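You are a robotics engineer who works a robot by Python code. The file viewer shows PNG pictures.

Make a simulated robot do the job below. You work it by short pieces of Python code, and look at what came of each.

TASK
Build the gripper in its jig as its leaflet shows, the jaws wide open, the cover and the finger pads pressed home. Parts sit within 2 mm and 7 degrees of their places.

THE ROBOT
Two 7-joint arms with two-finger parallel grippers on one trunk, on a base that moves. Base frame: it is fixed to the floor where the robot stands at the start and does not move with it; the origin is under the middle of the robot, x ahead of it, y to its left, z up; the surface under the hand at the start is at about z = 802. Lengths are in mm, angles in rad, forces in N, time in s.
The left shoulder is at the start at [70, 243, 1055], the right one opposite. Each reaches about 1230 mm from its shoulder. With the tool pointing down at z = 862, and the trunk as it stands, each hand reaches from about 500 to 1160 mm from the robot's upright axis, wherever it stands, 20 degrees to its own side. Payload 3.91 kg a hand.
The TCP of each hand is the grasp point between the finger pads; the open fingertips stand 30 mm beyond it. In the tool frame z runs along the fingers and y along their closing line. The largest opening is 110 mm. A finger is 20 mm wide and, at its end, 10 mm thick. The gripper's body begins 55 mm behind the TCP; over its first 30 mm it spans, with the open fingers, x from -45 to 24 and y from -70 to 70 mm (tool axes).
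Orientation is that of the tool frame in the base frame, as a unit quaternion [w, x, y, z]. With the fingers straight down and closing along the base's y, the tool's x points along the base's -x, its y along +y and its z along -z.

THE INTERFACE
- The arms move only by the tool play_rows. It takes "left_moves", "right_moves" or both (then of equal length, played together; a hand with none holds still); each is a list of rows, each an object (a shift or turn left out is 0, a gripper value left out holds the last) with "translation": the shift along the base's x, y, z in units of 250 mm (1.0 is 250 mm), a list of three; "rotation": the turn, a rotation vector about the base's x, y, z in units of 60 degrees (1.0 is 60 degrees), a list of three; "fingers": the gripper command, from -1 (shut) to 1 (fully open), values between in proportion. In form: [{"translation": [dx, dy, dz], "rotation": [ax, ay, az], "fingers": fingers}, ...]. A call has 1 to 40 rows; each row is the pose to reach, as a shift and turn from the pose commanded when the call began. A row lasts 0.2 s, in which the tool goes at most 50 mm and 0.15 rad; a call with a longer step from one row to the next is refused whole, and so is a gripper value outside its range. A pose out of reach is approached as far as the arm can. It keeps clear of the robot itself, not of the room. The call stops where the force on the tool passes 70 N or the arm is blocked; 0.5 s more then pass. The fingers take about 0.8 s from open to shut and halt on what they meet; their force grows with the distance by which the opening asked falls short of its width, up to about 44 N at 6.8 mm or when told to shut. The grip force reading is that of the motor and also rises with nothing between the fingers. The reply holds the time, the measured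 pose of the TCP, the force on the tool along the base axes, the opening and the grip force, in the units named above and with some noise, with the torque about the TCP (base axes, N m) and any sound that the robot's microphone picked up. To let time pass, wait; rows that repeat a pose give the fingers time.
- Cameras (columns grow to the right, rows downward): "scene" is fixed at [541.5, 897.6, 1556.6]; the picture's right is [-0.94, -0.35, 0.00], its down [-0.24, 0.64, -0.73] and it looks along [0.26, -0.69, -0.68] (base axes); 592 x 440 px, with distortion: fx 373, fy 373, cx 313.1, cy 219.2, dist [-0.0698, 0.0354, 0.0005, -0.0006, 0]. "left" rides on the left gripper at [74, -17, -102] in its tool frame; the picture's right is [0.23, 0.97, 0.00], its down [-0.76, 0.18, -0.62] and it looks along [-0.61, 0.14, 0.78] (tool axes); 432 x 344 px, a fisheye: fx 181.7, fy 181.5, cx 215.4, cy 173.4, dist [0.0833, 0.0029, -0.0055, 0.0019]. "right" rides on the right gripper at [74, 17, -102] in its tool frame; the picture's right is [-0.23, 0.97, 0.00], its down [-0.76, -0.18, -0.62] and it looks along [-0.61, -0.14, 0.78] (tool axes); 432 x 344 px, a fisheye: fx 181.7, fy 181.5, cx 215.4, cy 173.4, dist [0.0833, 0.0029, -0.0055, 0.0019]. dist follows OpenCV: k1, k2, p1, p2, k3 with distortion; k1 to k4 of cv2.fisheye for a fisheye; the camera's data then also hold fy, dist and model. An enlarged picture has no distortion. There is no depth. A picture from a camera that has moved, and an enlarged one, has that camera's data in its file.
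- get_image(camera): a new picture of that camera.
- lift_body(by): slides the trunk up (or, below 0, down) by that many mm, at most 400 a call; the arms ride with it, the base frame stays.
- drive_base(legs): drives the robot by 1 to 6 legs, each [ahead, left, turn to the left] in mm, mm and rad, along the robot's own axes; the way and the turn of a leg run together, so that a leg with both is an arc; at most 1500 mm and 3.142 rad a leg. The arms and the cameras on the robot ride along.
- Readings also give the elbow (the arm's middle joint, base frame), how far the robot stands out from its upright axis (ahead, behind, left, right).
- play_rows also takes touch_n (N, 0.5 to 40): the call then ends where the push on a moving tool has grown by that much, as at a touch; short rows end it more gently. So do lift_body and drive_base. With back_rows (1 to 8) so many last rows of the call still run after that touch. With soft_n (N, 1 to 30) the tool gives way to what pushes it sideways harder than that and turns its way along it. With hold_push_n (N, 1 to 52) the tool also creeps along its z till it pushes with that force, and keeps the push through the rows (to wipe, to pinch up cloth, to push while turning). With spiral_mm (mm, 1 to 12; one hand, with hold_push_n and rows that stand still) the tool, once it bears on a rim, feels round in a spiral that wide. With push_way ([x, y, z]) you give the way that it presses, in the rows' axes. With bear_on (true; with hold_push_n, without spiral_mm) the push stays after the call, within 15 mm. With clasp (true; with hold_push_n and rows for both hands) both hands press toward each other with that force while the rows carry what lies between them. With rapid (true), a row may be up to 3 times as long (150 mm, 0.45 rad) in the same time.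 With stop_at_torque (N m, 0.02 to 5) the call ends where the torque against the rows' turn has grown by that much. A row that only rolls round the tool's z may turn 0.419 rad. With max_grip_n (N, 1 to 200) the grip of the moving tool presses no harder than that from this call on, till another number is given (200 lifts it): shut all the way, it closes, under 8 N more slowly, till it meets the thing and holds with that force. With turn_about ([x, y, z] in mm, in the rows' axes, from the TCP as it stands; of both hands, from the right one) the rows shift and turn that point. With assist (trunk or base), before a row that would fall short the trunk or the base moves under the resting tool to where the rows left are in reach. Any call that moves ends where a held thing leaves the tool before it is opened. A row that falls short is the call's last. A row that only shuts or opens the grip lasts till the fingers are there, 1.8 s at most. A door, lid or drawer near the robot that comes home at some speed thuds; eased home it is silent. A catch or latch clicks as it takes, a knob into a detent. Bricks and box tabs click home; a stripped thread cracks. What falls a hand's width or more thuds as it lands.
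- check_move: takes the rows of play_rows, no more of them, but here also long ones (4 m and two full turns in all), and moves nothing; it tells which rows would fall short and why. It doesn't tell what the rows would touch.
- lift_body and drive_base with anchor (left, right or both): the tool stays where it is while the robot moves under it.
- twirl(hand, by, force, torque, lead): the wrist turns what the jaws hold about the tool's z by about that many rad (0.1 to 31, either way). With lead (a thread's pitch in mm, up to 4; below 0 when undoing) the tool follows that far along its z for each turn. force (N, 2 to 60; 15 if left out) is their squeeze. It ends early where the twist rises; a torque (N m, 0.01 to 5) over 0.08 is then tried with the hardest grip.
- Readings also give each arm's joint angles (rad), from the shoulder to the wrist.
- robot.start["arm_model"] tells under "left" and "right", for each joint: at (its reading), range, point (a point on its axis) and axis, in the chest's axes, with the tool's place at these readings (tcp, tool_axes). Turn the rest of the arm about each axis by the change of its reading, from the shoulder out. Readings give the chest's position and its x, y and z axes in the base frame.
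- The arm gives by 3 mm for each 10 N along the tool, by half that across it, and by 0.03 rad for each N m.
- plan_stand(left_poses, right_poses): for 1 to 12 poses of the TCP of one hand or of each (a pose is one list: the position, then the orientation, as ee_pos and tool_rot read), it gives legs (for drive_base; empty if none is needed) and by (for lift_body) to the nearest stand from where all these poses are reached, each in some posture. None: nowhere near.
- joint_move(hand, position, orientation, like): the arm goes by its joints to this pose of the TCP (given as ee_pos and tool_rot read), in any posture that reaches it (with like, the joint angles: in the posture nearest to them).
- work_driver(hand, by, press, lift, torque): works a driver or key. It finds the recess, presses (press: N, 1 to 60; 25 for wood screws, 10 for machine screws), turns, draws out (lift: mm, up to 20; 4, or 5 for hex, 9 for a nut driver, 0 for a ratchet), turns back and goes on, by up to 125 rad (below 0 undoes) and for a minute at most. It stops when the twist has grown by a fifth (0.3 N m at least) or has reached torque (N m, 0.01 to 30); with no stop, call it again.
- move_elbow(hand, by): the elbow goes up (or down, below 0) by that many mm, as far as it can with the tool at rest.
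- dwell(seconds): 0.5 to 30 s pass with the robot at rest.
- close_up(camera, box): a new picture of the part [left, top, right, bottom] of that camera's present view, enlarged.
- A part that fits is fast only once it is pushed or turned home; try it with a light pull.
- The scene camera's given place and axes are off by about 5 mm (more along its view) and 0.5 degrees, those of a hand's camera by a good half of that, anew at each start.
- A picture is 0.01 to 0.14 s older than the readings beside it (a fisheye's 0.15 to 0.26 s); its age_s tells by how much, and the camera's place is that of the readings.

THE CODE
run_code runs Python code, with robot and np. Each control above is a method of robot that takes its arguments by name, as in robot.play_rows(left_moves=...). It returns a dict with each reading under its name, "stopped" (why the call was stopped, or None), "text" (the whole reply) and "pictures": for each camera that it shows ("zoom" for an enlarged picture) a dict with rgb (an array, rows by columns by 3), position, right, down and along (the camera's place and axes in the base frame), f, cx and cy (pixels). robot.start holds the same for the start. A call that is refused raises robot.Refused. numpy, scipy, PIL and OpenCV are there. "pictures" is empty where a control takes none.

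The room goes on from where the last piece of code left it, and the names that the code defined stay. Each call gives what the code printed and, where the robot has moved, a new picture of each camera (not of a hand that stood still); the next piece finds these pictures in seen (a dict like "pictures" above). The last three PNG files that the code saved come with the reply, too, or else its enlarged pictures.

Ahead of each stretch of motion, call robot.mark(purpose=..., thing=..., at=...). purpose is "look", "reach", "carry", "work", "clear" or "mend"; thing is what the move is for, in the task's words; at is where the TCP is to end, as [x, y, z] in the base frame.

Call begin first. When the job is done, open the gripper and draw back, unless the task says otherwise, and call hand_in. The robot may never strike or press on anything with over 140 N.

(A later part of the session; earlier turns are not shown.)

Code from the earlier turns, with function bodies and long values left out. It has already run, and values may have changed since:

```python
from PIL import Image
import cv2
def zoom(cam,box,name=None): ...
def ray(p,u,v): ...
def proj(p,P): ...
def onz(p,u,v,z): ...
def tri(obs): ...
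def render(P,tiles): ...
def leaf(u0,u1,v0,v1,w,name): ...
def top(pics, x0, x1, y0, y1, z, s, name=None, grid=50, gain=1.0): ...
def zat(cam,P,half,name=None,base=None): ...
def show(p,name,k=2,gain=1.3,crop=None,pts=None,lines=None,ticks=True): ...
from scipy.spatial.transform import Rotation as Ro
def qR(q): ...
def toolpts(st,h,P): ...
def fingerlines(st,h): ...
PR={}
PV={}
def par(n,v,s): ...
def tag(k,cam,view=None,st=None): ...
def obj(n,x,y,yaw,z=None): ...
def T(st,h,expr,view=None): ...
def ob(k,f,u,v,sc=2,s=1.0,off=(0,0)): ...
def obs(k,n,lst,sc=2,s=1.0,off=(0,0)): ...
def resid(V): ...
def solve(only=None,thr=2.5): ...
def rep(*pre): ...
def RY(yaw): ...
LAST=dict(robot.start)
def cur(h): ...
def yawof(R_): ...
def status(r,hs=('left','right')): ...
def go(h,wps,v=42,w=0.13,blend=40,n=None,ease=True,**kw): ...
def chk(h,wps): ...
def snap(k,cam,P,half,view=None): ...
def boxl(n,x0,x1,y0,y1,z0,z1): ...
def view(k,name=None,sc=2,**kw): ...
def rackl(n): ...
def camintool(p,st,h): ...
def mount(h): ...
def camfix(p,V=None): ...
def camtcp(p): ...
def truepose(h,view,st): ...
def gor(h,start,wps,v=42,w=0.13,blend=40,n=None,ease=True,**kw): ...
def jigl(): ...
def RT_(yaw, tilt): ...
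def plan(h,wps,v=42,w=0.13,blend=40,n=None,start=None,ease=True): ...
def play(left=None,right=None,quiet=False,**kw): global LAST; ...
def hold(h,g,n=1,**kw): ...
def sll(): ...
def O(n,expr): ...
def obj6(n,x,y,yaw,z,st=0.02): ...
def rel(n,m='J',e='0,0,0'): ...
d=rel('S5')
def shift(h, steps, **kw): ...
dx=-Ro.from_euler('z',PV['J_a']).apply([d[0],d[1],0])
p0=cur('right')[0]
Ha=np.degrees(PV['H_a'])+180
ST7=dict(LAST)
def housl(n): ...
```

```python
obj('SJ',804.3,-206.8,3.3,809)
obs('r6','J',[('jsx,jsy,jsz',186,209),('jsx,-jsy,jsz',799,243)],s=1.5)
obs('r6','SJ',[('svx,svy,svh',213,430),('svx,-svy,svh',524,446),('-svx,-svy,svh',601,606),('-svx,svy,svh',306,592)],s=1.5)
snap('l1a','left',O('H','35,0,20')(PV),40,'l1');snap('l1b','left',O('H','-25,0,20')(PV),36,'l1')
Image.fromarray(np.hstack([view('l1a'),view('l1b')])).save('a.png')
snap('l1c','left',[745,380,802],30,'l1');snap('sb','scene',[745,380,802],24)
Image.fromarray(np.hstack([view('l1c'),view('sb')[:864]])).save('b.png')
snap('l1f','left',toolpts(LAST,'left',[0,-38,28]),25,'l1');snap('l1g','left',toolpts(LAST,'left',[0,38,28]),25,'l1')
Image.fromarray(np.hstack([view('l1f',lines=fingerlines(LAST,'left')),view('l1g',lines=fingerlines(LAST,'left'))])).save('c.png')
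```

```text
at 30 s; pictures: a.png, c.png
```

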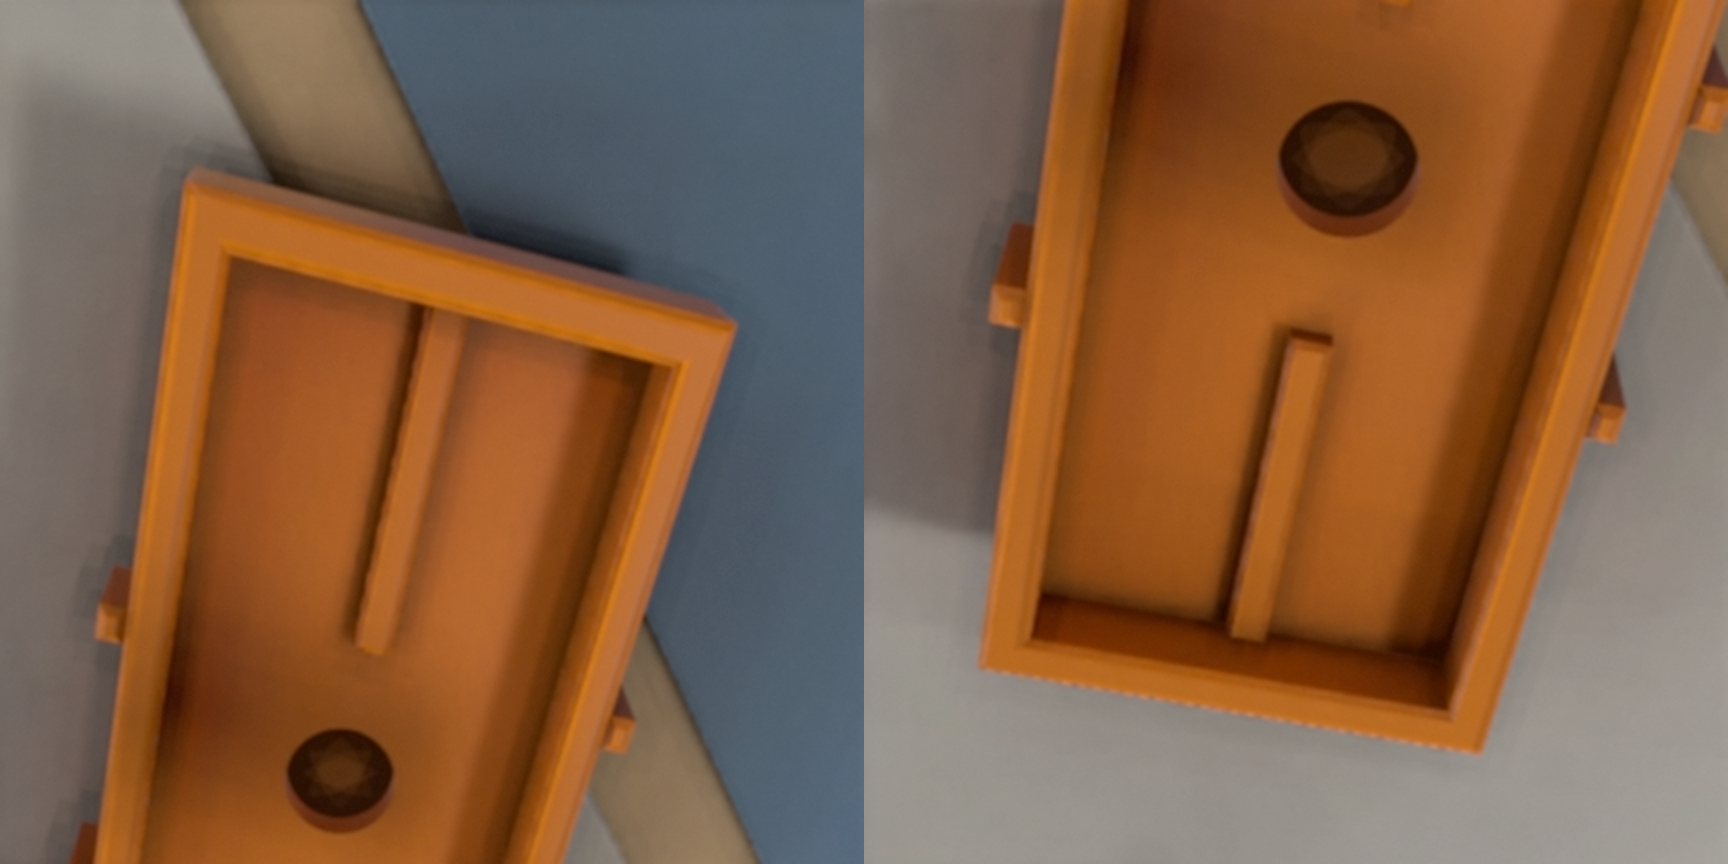

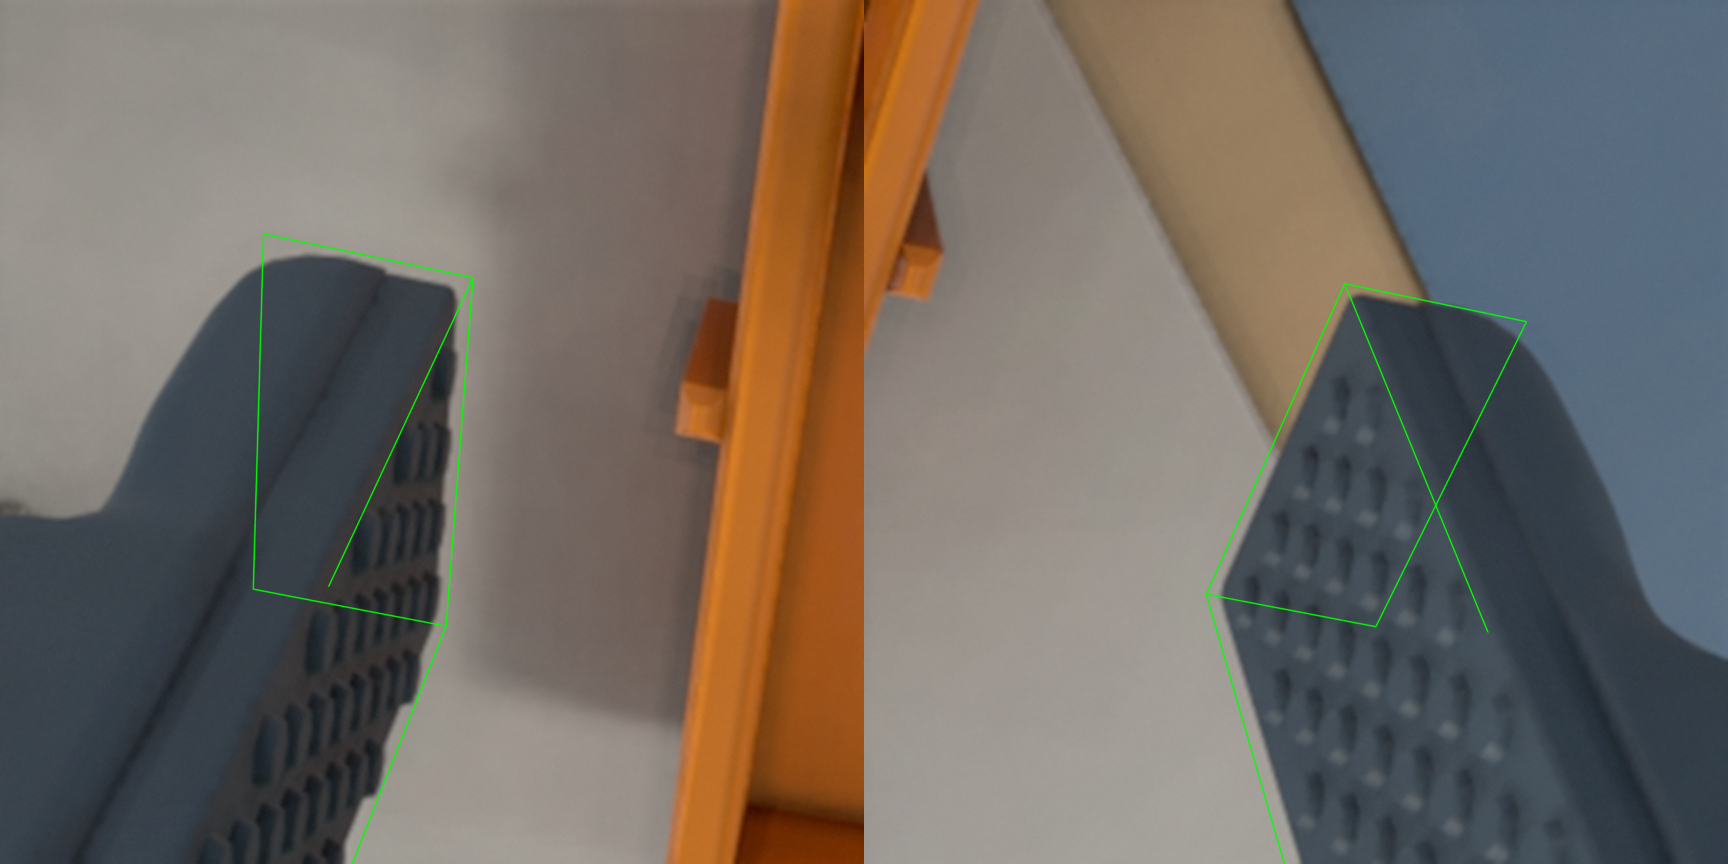

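View /workdir/runs/start0/b.png

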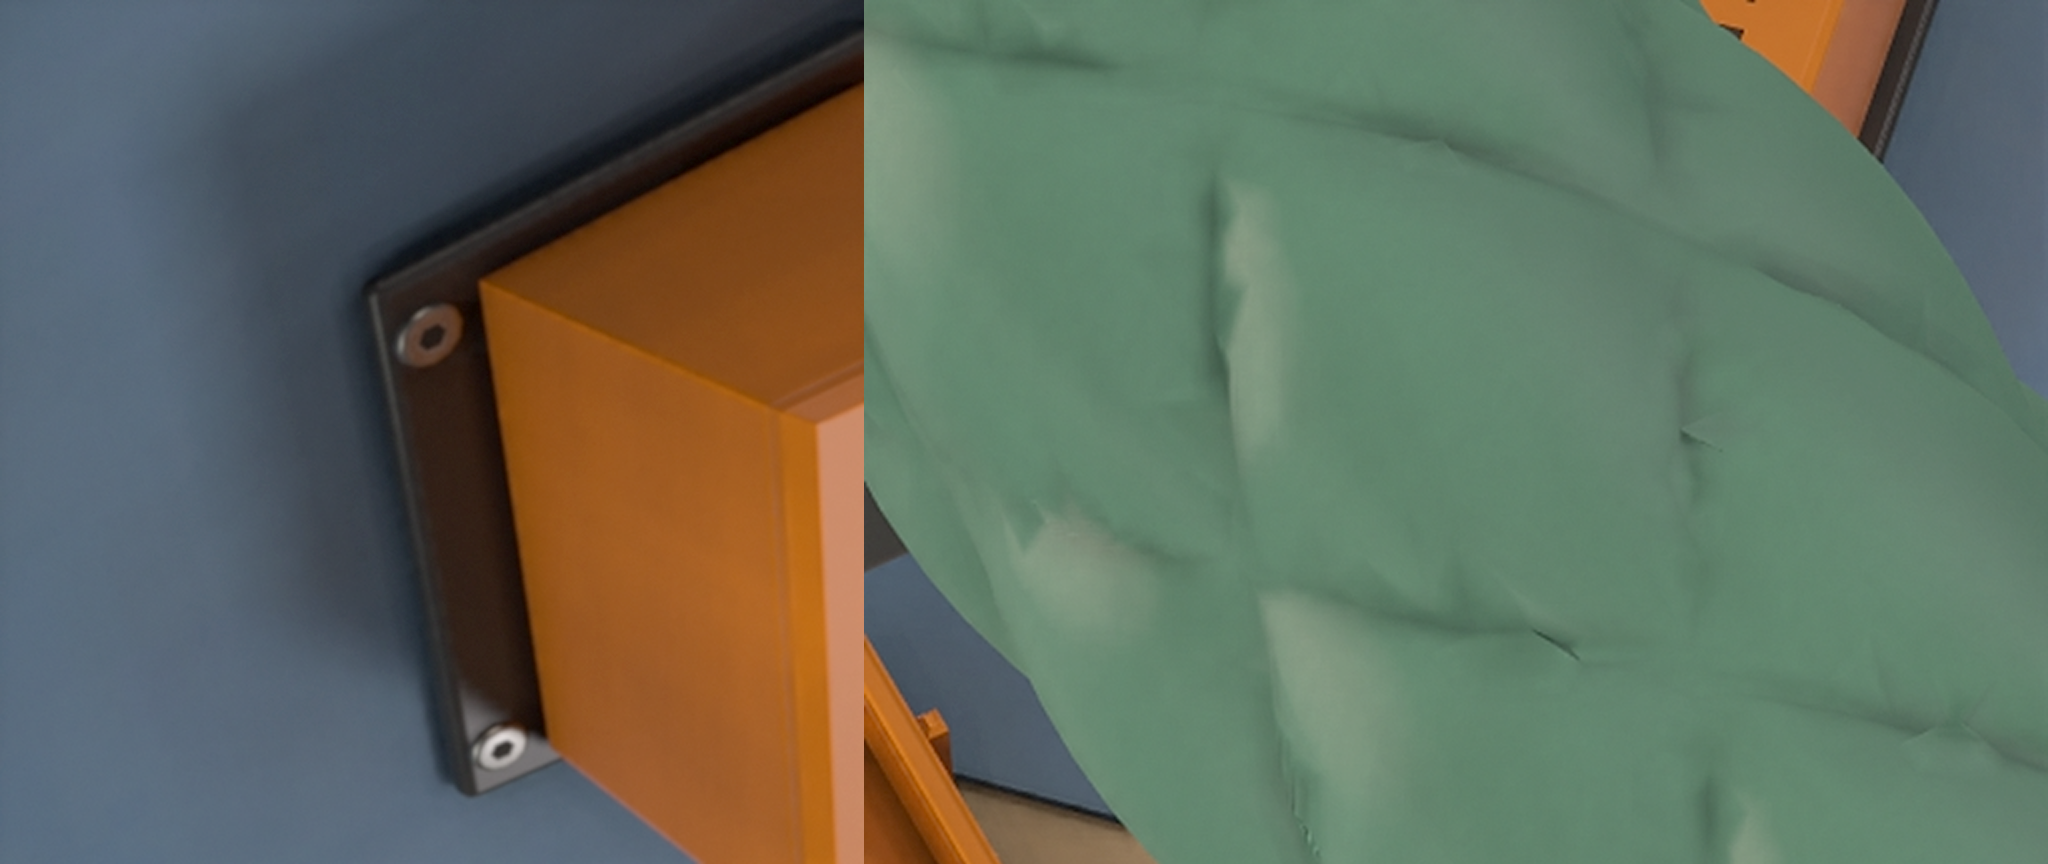

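```python
for n,v in dict(hf=12,hix=50,hiy=21.5,hiz=21,rx=16,rz=14).items(): par(n,v,8)
obj('B1',770,375,0,806)
obs('l1c','B1',[('0,0,0',431,336)]);obs('hs0','B1',[('0,0,0',1012,8)])
obs('l1a','H',[('hx,hy,hh',182,184),('hx,-hy,hh',738,323),('0,0,hf',340,781),('hix,hiy,hiz',231,256),('hix,-hiy,hiz',672,366),('rx,0,rz',371,648)],s=1.5)
obs('l1b','H',[('-hx,hy,hh',980,669),('-hx,-hy,hh',1482,753),('0,0,hf',1349,169),('-hix,hiy,hiz',1031,642),('-hix,-hiy,hiz',1450,712),('-rx,0,rz',1310,341)],s=1.5,off=(864,0))
obs('hs0','H',[('0,0,hf',602,446),('hix,hiy,hiz',365,253),('hix,-hiy,hiz',586,153),('-hix,-hiy,hiz',833,594),('-hix,hiy,hiz',611,707),('rx,0,rz',561,368),('-rx,0,rz',640,514)],s=1.2)
for k,e,u,v,of in [('l1f','fx,-o-fo,fz',457,287,0),('l1f','-fx,-o-fo,fz',433,625,0),('l1g','fx,o+fo,fz',1353,292,864),('l1g','-fx,o+fo,fz',1221,591,864)]: ob(k,T(ST7,'left',e,'l1'),u,v,2,2.5,(of,0))
solve();rep('scene','left','zt','J','SJ','H','h','r6','l1','l0','rx','rz','B1');rel('SJ')
```

```text
rms 0.58 n 204
  out r3 J:jsx,-jsy,jsz [-0.27  2.52]
  out r5 J:-jix,jiy,jiz [-4.07 -0.21]
  out hs0 H:-hix,-hiy,hiz [ 4.   -1.38]
scene_p0=1.29(1.25)  scene_r0=-0.05(0.05)  scene_p1=-0.44(1.08)  scene_r1=0.47(0.05)  scene_p2=0.86(2.28)  scene_r2=-0.22(0.06)
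left_p0=-0.00(0.46)  left_r0=0.17(0.16)  left_p1=0.01(0.55)  left_r1=-0.11(0.15)  left_p2=-0.44(0.73)  left_r2=0.41(0.10)
zt=802.75(0.68)
J_x=804.40(0.46)  J_y=-206.51(0.50)  J_a=3.32(0.12)
SJ_x=804.28(1.93)  SJ_y=-206.52(1.89)  SJ_a=3.35(0.54)  SJ_z=808.75(2.28)
H_x=790.15(0.79)  H_y=491.86(0.95)  H_a=-39.61(0.11)
hx=54.60(0.23)  hy=25.78(0.13)  hh=24.03(1.26)  hb=10.85(1.34)  hf=14.85(1.33)  hix=50.10(0.23)  hiy=21.01(0.15)  hiz=24.04(1.26)
r6_vp0=0.38(0.88)  r6_vr0=-0.02(0.08)  r6_vp1=-0.53(0.83)  r6_vr1=-0.01(0.08)  r6_vp2=-0.76(0.97)  r6_vr2=0.00(0.08)
l1_vp0=-0.27(0.93)  l1_vr0=-0.03(0.08)  l1_vp1=-0.11(0.96)  l1_vr1=0.01(0.08)  l1_vp2=1.02(0.96)  l1_vr2=-0.02(0.08)
l0_vp0=-0.36(1.10)  l0_vr0=-0.03(0.08)  l0_vp1=-0.92(1.08)  l0_vr1=0.02(0.08)  l0_vp2=-0.37(0.86)  l0_vr2=-0.02(0.08)
rx=16.23(0.20)
rz=16.78(1.31)
B1_x=761.19(0.75)  B1_y=375.56(0.96)  B1_a=0.00(57.30)  B1_z=809.38(1.54)
SJ in J [-0.12  0.    6.  ] dyaw 0.03 tilt [0. 0.]
at 30 s; pictures: none, as the robot has not moved
```

```python
tp=truepose('left','l1',ST7);Ha=np.degrees(PV['H_a'])+180
pg=O('H','0,0,38')(PV)
gor('left',tp,[(pg,Ha,68)],v=20,quiet=True)
hold('left',0,2)
ST8=dict(LAST)
snap('l2a','left',O('H','30,0,20')(PV),52,'l2');snap('l2b','left',O('H','-22,0,20')(PV),50,'l2')
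Image.fromarray(np.hstack([view('l2a',lines=housl('H')),view('l2b',lines=housl('H'))])).save('a.png')
```

```text
left pos [791.3, 490.6, 839.9] ypr [140.48   0.18   0.19] F [0.4, 0.3, -0.3] T [0.05, 0.01, 0.0] open 51.0 gf 44.2
t 32.3 stopped: None ["left joints allow a turn about the tool's z of: [2.793, -3.142]"]
at 32 s; pictures: scene, left, a.png
```

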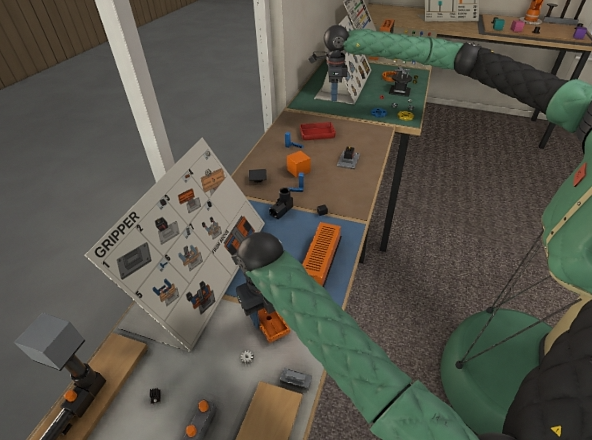

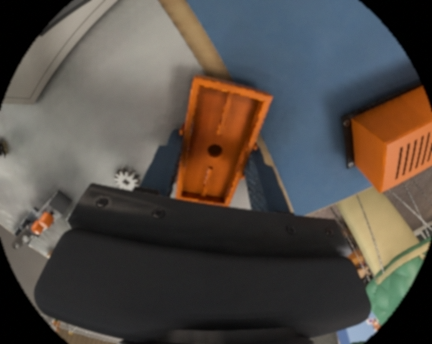

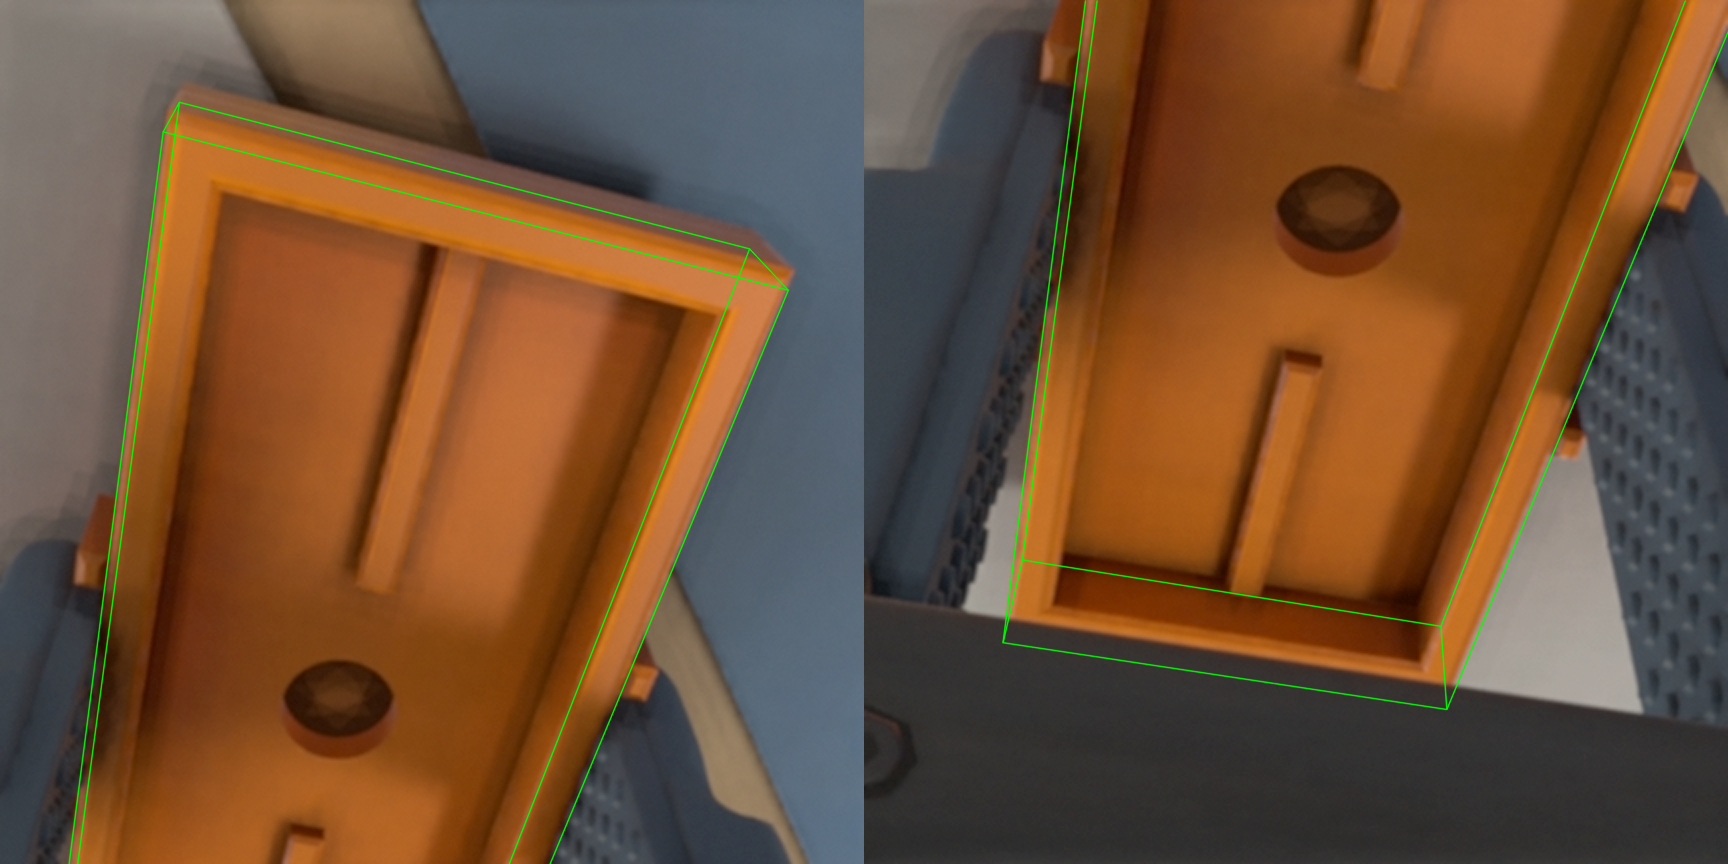

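```python
obs('l2a','H',[('hx,hy,hh',165,115),('hx,-hy,hh',795,271),('0,0,hf',339,709),('hix,hiy,hiz',221,193),('hix,-hiy,hiz',724,317),('rx,0,rz',377,588),('hx,hy,hb',180,87),('hx,-hy,hb',754,232)],s=1.5)
obs('l2b','H',[('0,0,hf',1339,221),('-hix,hiy,hiz',1054,606),('-hix,-hiy,hiz',1421,663),('-rx,0,rz',1302,362)],s=1.5,off=(864,0))
solve();rep('left','zt','H','h','l1','l2')
tp=truepose('left','l2',ST8)
hv=tp[1].inv().apply(O('H','0,0,0')(PV)-tp[0]);print('housing bottom centre in tool',hv,'yaw',yawof(tp[1]))
snap('l2p','left',[803,590,808],22,'l2');view('l2p','a.png');
```

```text
rms 0.59 n 216
  out r3 J:jsx,-jsy,jsz [-0.27  2.52]
  out r5 J:-jix,jiy,jiz [-4.07 -0.2 ]
  out hs0 H:-hix,-hiy,hiz [ 4.1  -1.52]
left_p0=0.05(0.44)  left_r0=0.11(0.14)  left_p1=-0.15(0.52)  left_r1=-0.13(0.14)  left_p2=-0.44(0.70)  left_r2=0.41(0.10)
zt=802.74(0.67)
H_x=790.43(0.65)  H_y=491.61(0.78)  H_a=-39.60(0.10)
hx=54.62(0.20)  hy=25.86(0.12)  hh=23.62(1.02)  hb=10.43(1.09)  hf=14.28(1.06)  hix=50.10(0.19)  hiy=21.08(0.12)  hiz=23.60(1.02)
l1_vp0=0.07(0.75)  l1_vr0=-0.04(0.08)  l1_vp1=-0.40(0.79)  l1_vr1=0.01(0.08)  l1_vp2=0.67(0.77)  l1_vr2=-0.01(0.07)
l2_vp0=-0.42(0.75)  l2_vr0=0.01(0.08)  l2_vp1=0.64(0.76)  l2_vr1=0.03(0.08)  l2_vp2=0.65(0.83)  l2_vr2=-0.01(0.08)
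housing bottom centre in tool [-0.39  0.02 37.81] yaw [140.47   0.21   0.2 ]
at 32 s; pictures: a.png
```

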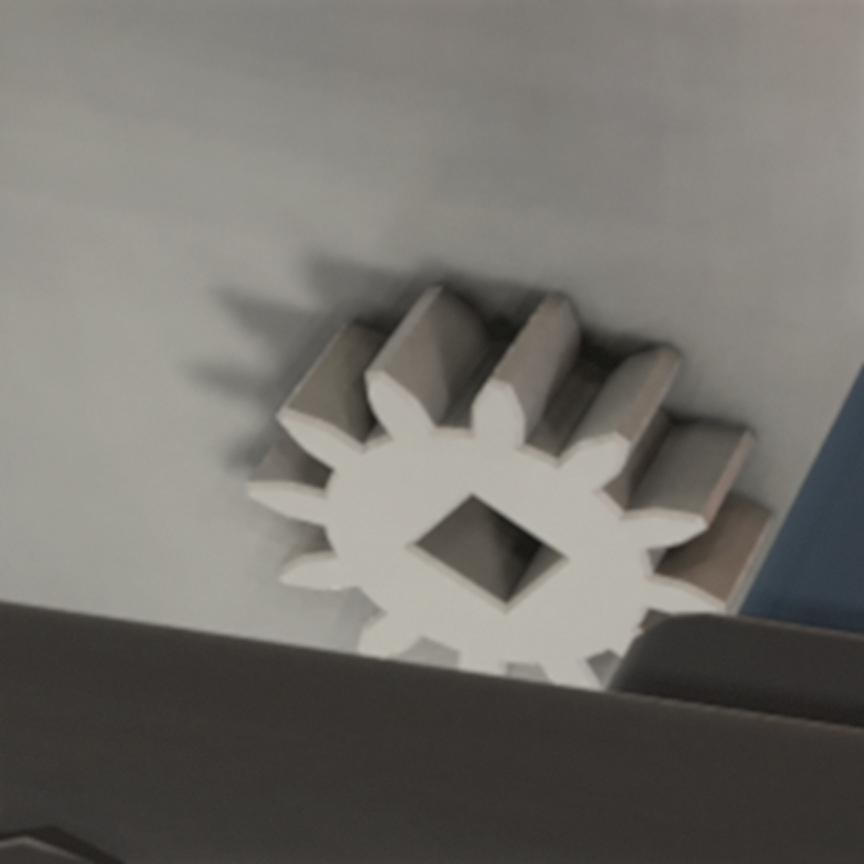

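```python
Ja=np.degrees(PV['J_a']);tgt=O('J','0,0,49')(PV)-RY(Ja+90).apply(hv);print(tgt)
robot.mark(purpose='carry',thing='housing',at=[float(tgt[0]),float(tgt[1]),float(tgt[2]-16)])
gor('left',tp,[([790,488,940],None,None),([tgt[0],tgt[1]+4,940],Ja+90,None),(tgt,Ja+90,None)],v=38,blend=35)
ST9=dict(LAST)
snap('l3a','left',O('J','0,-25,65')(PV),56,'l3');snap('l3b','left',O('J','0,22,65')(PV),50,'l3')
snap('r7','right',O('J','0,0,45')(PV),42,'r6');snap('s7','scene',O('J','0,0,45')(PV),26)
def pj(): return [O('J',e)(PV) for e in ('jsx,jsy,jsz','-jsx,jsy,jsz','jsx,-jsy,jsz','-jsx,-jsy,jsz')]
Image.fromarray(np.hstack([view('l3a',pts=pj()),view('l3b',pts=pj())])).save('a.png');view('r7','b.png',pts=pj());view('s7','c.png',pts=pj());
```

```text
[ 804.49 -206.92  889.55]
left pos [805.8, -206.2, 887.7] ypr [93.73 -0.25 -0.23] F [-0.6, -0.5, 0.1] T [0.02, -0.03, -0.01] open 51.0 gf 44.0
t 38.3 stopped: None ["left joints allow a turn about the tool's z of: [2.618, -3.316]"]
at 38 s; pictures: scene, left, a.png, b.png, c.png
```

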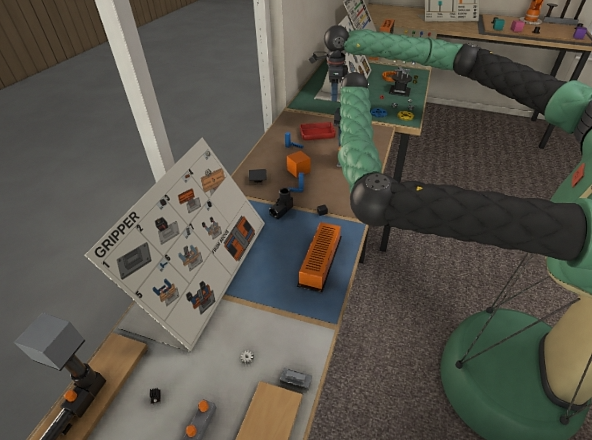

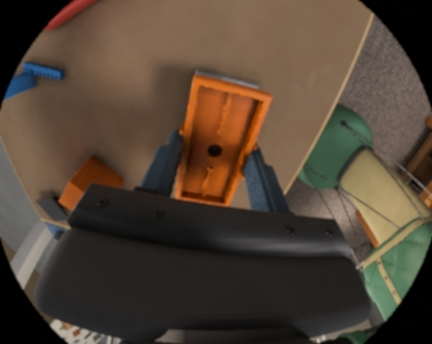

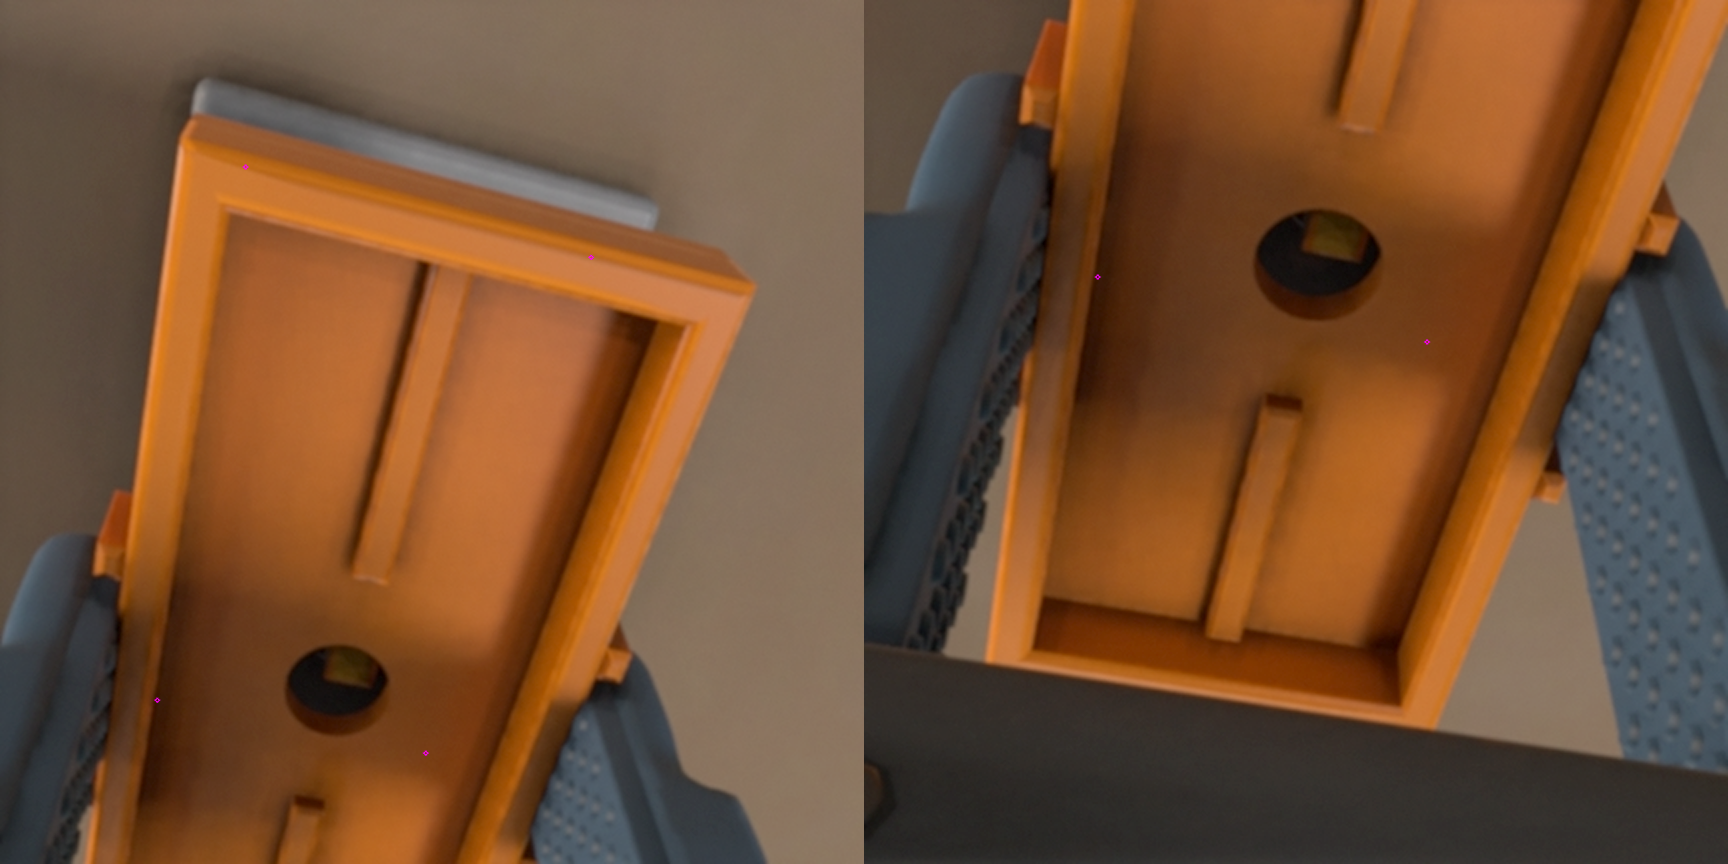

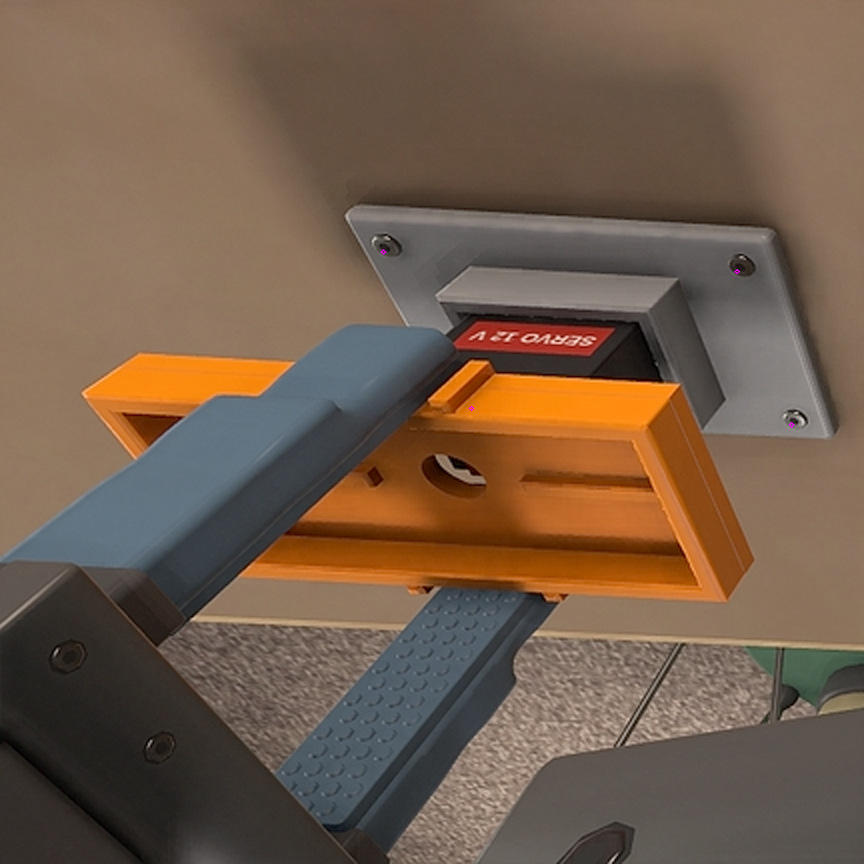

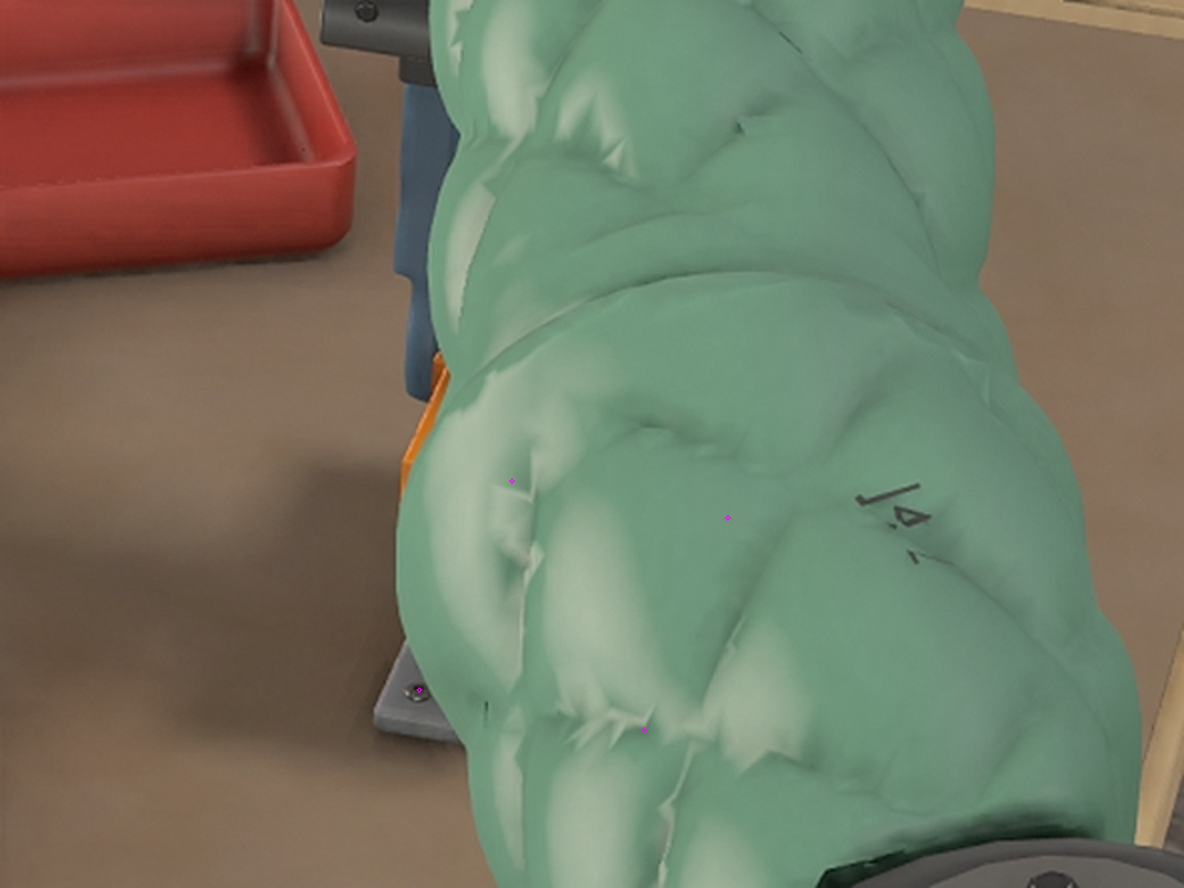

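```python
tag('r7','right','r7',ST9)
obj6('H9',804.4,-206.5,-86.7,851)
par('shw',3,1);par('shz',50,5)
obs('sr1','SV',[('shw,-shw,shz',427,608),('shw,shw,shz',492,596)],s=1.5);obs('sr2','SV',[('shw,-shw,shz',380,623),('shw,shw,shz',444,613)],s=1.5)
obs('r3b','SL',[('shz,shw,svx+shw',580,193),('shz,-shw,svx+shw',632,227)],s=2)
obs('l3b','SJ',[('shw,shw,shz',1304,254),('-shw,shw,shz',1361,262)],s=1.5,off=(864,0))
obs('l3a','H9',[('hx,hy,hh',179,142),('hx,-hy,hh',757,286),('0,0,hf',337,690),('hix,hiy,hiz',229,213),('hix,-hiy,hiz',686,325),('rx,0,rz',371,579),('hx,hy,hb',194,116),('hx,-hy,hb',721,251)],s=1.5)
obs('l3b','H9',[('0,0,hf',1319,264),('-hix,hiy,hiz',1034,650),('-hix,-hiy,hiz',1401,706),('-rx,0,rz',1282,406)],s=1.5,off=(864,0))
obs('r7','H9',[('-hx,hy,hh',82,395),('hx,hy,hh',646,429),('hx,-hy,hh',727,601),('-hx,hy,hb',136,353),('hx,hy,hb',681,384),('hx,-hy,hb',754,564),('0,0,hf',454,475)])
obs('r7','J',[('jsx,jsy,jsz',385,245),('jsx,-jsy,jsz',741,266),('-jsx,-jsy,jsz',794,420)])
PR['SJ_z']=(PV['zt']+6,0.7);PR['SJ_x']=(PV['J_x'],0.7);PR['SJ_y']=(PV['J_y'],0.7)
solve();rep('left','zt','J','SJ','H9','h','sh','l3','r7');rel('SJ');rel('H9','SJ');rel('H9')
```

```text
rms 0.58 n 246
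  out r3 J:jsx,-jsy,jsz [-0.32  2.5 ]
  out r5 J:-jix,jiy,jiz [-4.01 -0.22]
  out hs0 H:-hix,-hiy,hiz [ 4.08 -1.29]
left_p0=0.14(0.43)  left_r0=0.10(0.14)  left_p1=-0.14(0.50)  left_r1=-0.17(0.14)  left_p2=-0.52(0.62)  left_r2=0.43(0.10)
zt=802.70(0.54)
J_x=804.53(0.38)  J_y=-206.56(0.39)  J_a=3.32(0.12)
SJ_x=804.34(0.46)  SJ_y=-206.54(0.49)  SJ_a=3.41(0.53)  SJ_z=808.66(0.58)
H9_x=806.50(0.53)  H9_y=-206.30(0.61)  H9_a=-86.49(0.16)  H9_z=850.63(1.20)  H9_tx=0.01(0.01)  H9_ty=-0.01(0.00)
hx=54.67(0.17)  hy=25.87(0.10)  hh=23.55(0.93)  hb=10.47(0.97)  hf=14.21(0.96)  hix=50.15(0.17)  hiy=21.07(0.10)  hiz=23.46(0.94)
shw=3.07(0.10)  shz=49.69(0.26)
l3_vp0=0.43(0.50)  l3_vr0=0.00(0.08)  l3_vp1=-0.30(0.60)  l3_vr1=0.00(0.09)  l3_vp2=0.78(0.77)  l3_vr2=-0.03(0.08)
r7_vp0=-0.60(0.75)  r7_vr0=-0.00(0.08)  r7_vp1=0.47(0.68)  r7_vr1=0.00(0.08)  r7_vp2=-0.42(0.82)  r7_vr2=0.04(0.08)
SJ in J [-0.19  0.03  5.96] dyaw 0.09 tilt [0. 0.]
H9 in SJ [ 2.17  0.11 41.97] dyaw -89.89 tilt [ 0.46 -0.63]
H9 in J [ 1.98  0.14 47.93] dyaw -89.80 tilt [ 0.46 -0.63]
at 38 s; pictures: none, as the robot has not moved
```

```python
dx=-Ro.from_euler('z',PV['J_a']).apply([2.05,0.12,0])
shift('left',[(dx*f+[0,0,-z],[0,0,-0.2]) for f,z in ((0.7,0.5),(1,1.5),(1,3),(1,5),(1,7),(1,9.5),(1,12),(1,14),(1,16),(1,17.5),(1,19),(1,20.5))],touch_n=8)
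ST10=dict(LAST)
snap('l4b','left',O('J','0,5,50')(PV),40,'l4');snap('r8','right',O('J','0,0,40')(PV),42,'r8')
obj('HJ',PV['J_x'],PV['J_y'],np.degrees(PV['J_a'])-90,PV['SJ_z']+PV['svh']-PV['hb'])
Image.fromarray(np.hstack([view('l4b'),view('r8',lines=housl('HJ'),pts=pj())])).save('a.png')
```

```text
left pos [803.8, -207.2, 881.3] ypr [93.56 -0.33 -0.15] F [1.0, -1.2, 0.1] T [-0.05, 0.0, -0.02] open 51.0 gf 43.7
t 40.3 stopped: stopped in row 8 (left hand): the force on the tool changed by as much as was asked; the commanded pose now lies on the row's line, as far along as the tool got ["left joints allow a turn about the tool's z of: [2.618, -3.316]", "stopped in row 8 (left hand): the force on the tool changed by as much as was asked; the commanded pose now lies on the row's line, as far along as the tool got"]
at 40 s; pictures: scene, left, a.png
```

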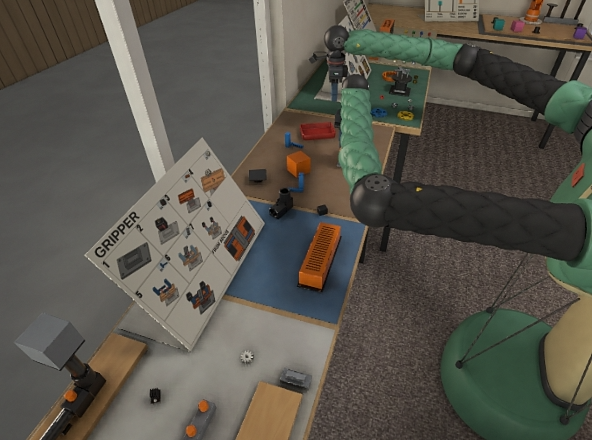

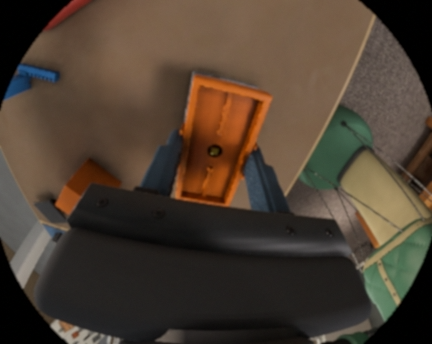

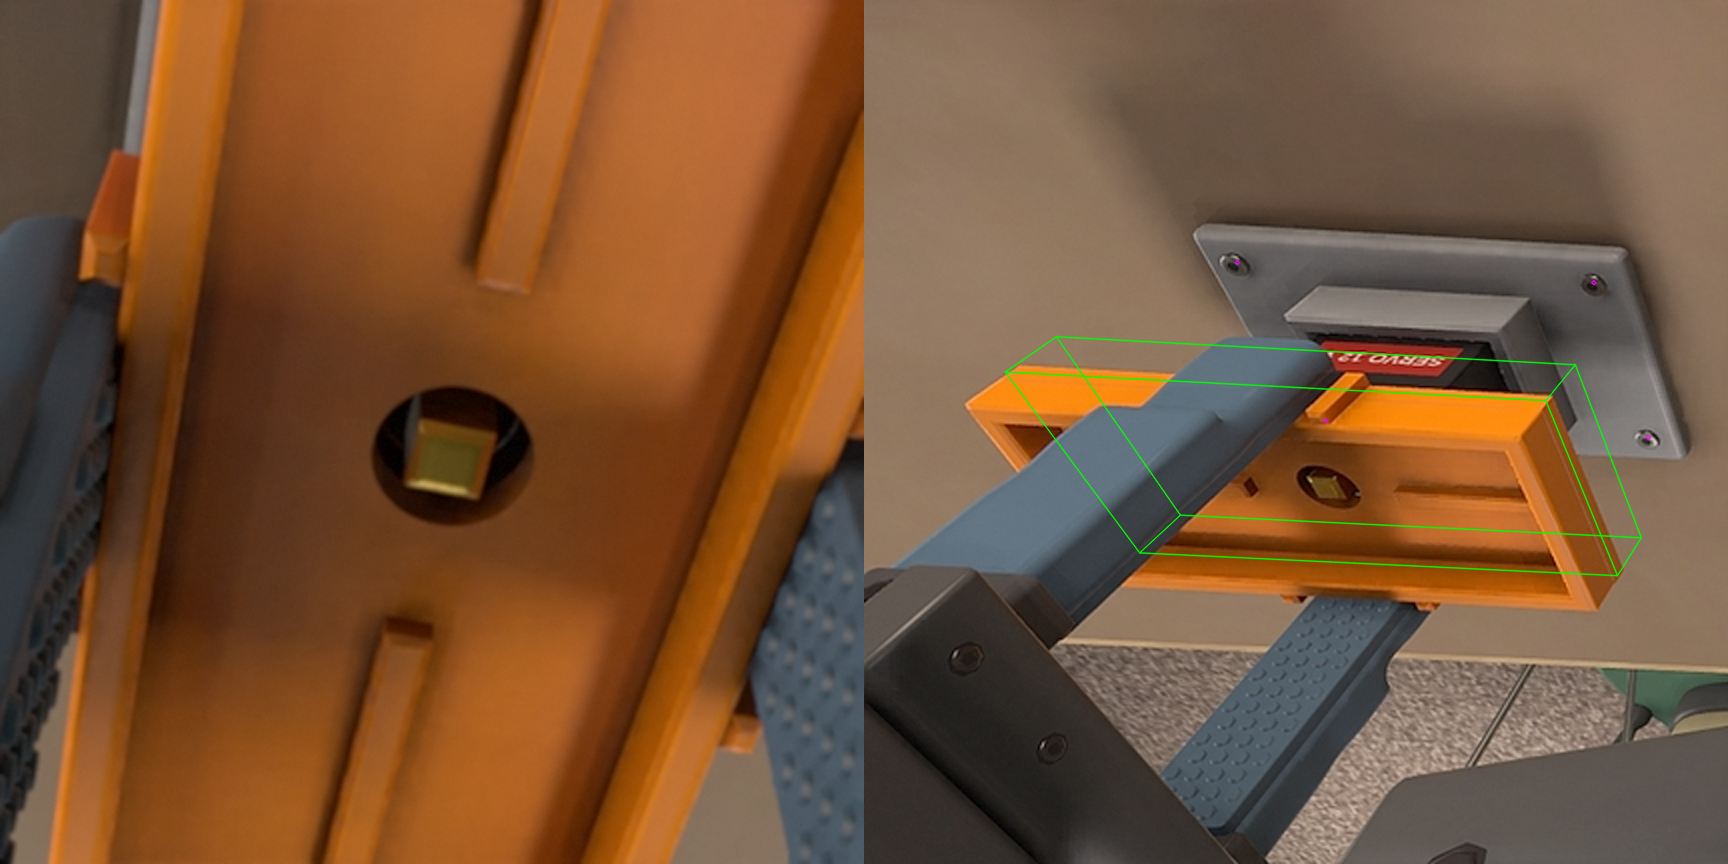

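```python
obj6('H10',804.4,-206.5,-86.7,845)
obs('l4b','SJ',[('shw,-shw,shz',421,418),('-shw,-shw,shz',497,429),('-shw,shw,shz',482,501),('shw,shw,shz',403,488)],s=1.2)
obs('l4b','H10',[('0,0,hf',453,456),('rx,0,rz',504,287),('-rx,0,rz',409,631)],s=1.2)
obs('r8','H10',[('-hx,hy,hh',965,405),('hx,hy,hh',1518,441),('hx,-hy,hh',1594,611),('-hx,hy,hb',1017,366),('hx,hy,hb',1551,398),('hx,-hy,hb',1619,574),('0,0,hf',1329,487)],off=(864,0))
obs('r8','J',[('jsx,jsy,jsz',1234,265),('jsx,-jsy,jsz',1594,284),('-jsx,-jsy,jsz',1647,439)],off=(864,0))
obs('r8','SJ',[('shw,shw,shz',1304,476),('-shw,-shw,shz',1346,499)],off=(864,0),s=1.5)
HO=['H10','l4_','r8_']
solve(lambda n:n.startswith(tuple(HO)) or n.startswith('SJ'));rep('SJ','H10','l4');rel('SJ');rel('H10','SJ');
```

```text
rms 0.6 n 265
  out r3 J:jsx,-jsy,jsz [-0.32  2.5 ]
  out r5 J:-jix,jiy,jiz [-4.01 -0.22]
  out hs0 H:-hix,-hiy,hiz [ 4.08 -1.29]
SJ_x=804.30(0.22)  SJ_y=-206.48(0.26)  SJ_a=3.60(0.48)  SJ_z=808.76(0.34)
H10_x=804.32(0.30)  H10_y=-206.96(0.42)  H10_a=-86.86(0.25)  H10_z=844.31(0.58)  H10_tx=0.01(0.01)  H10_ty=-0.02(0.00)
l4_vp0=0.26(0.25)  l4_vr0=0.01(0.09)  l4_vp1=-0.06(0.51)  l4_vr1=0.00(0.09)  l4_vp2=0.87(0.85)  l4_vr2=-0.00(0.08)
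SJ in J [-0.23  0.1   6.06] dyaw 0.28 tilt [0. 0.]
H10 in SJ [-0.01 -0.48 35.54] dyaw -90.46 tilt [ 0.58 -0.87]
at 40 s; pictures: none, as the robot has not moved
```

```python
robot.mark(purpose='work',thing='housing',at=[804,-207,872])
play(left=[{}]*3,hold_push_n=15,spiral_mm=2)
ST11=dict(LAST)
snap('l5b','left',O('J','0,5,50')(PV),40,'l5');snap('r9','right',O('J','0,0,40')(PV),42,'r9')
Image.fromarray(np.hstack([view('l5b'),view('r9',lines=housl('HJ'),pts=pj())])).save('a.png')
```

```text
left pos [804.7, -207.5, 874.9] ypr [93.08  0.19  0.97] F [-4.0, 3.3, 4.5] T [0.01, 0.21, 0.08] open 51.0 gf 43.9
t 57.8 stopped: None ["left joints allow a turn about the tool's z of: [2.618, -3.316]", 'the left tool went since the first touch: [1.8, -1.3, 0.0]']
at 58 s; pictures: scene, left, a.png
```

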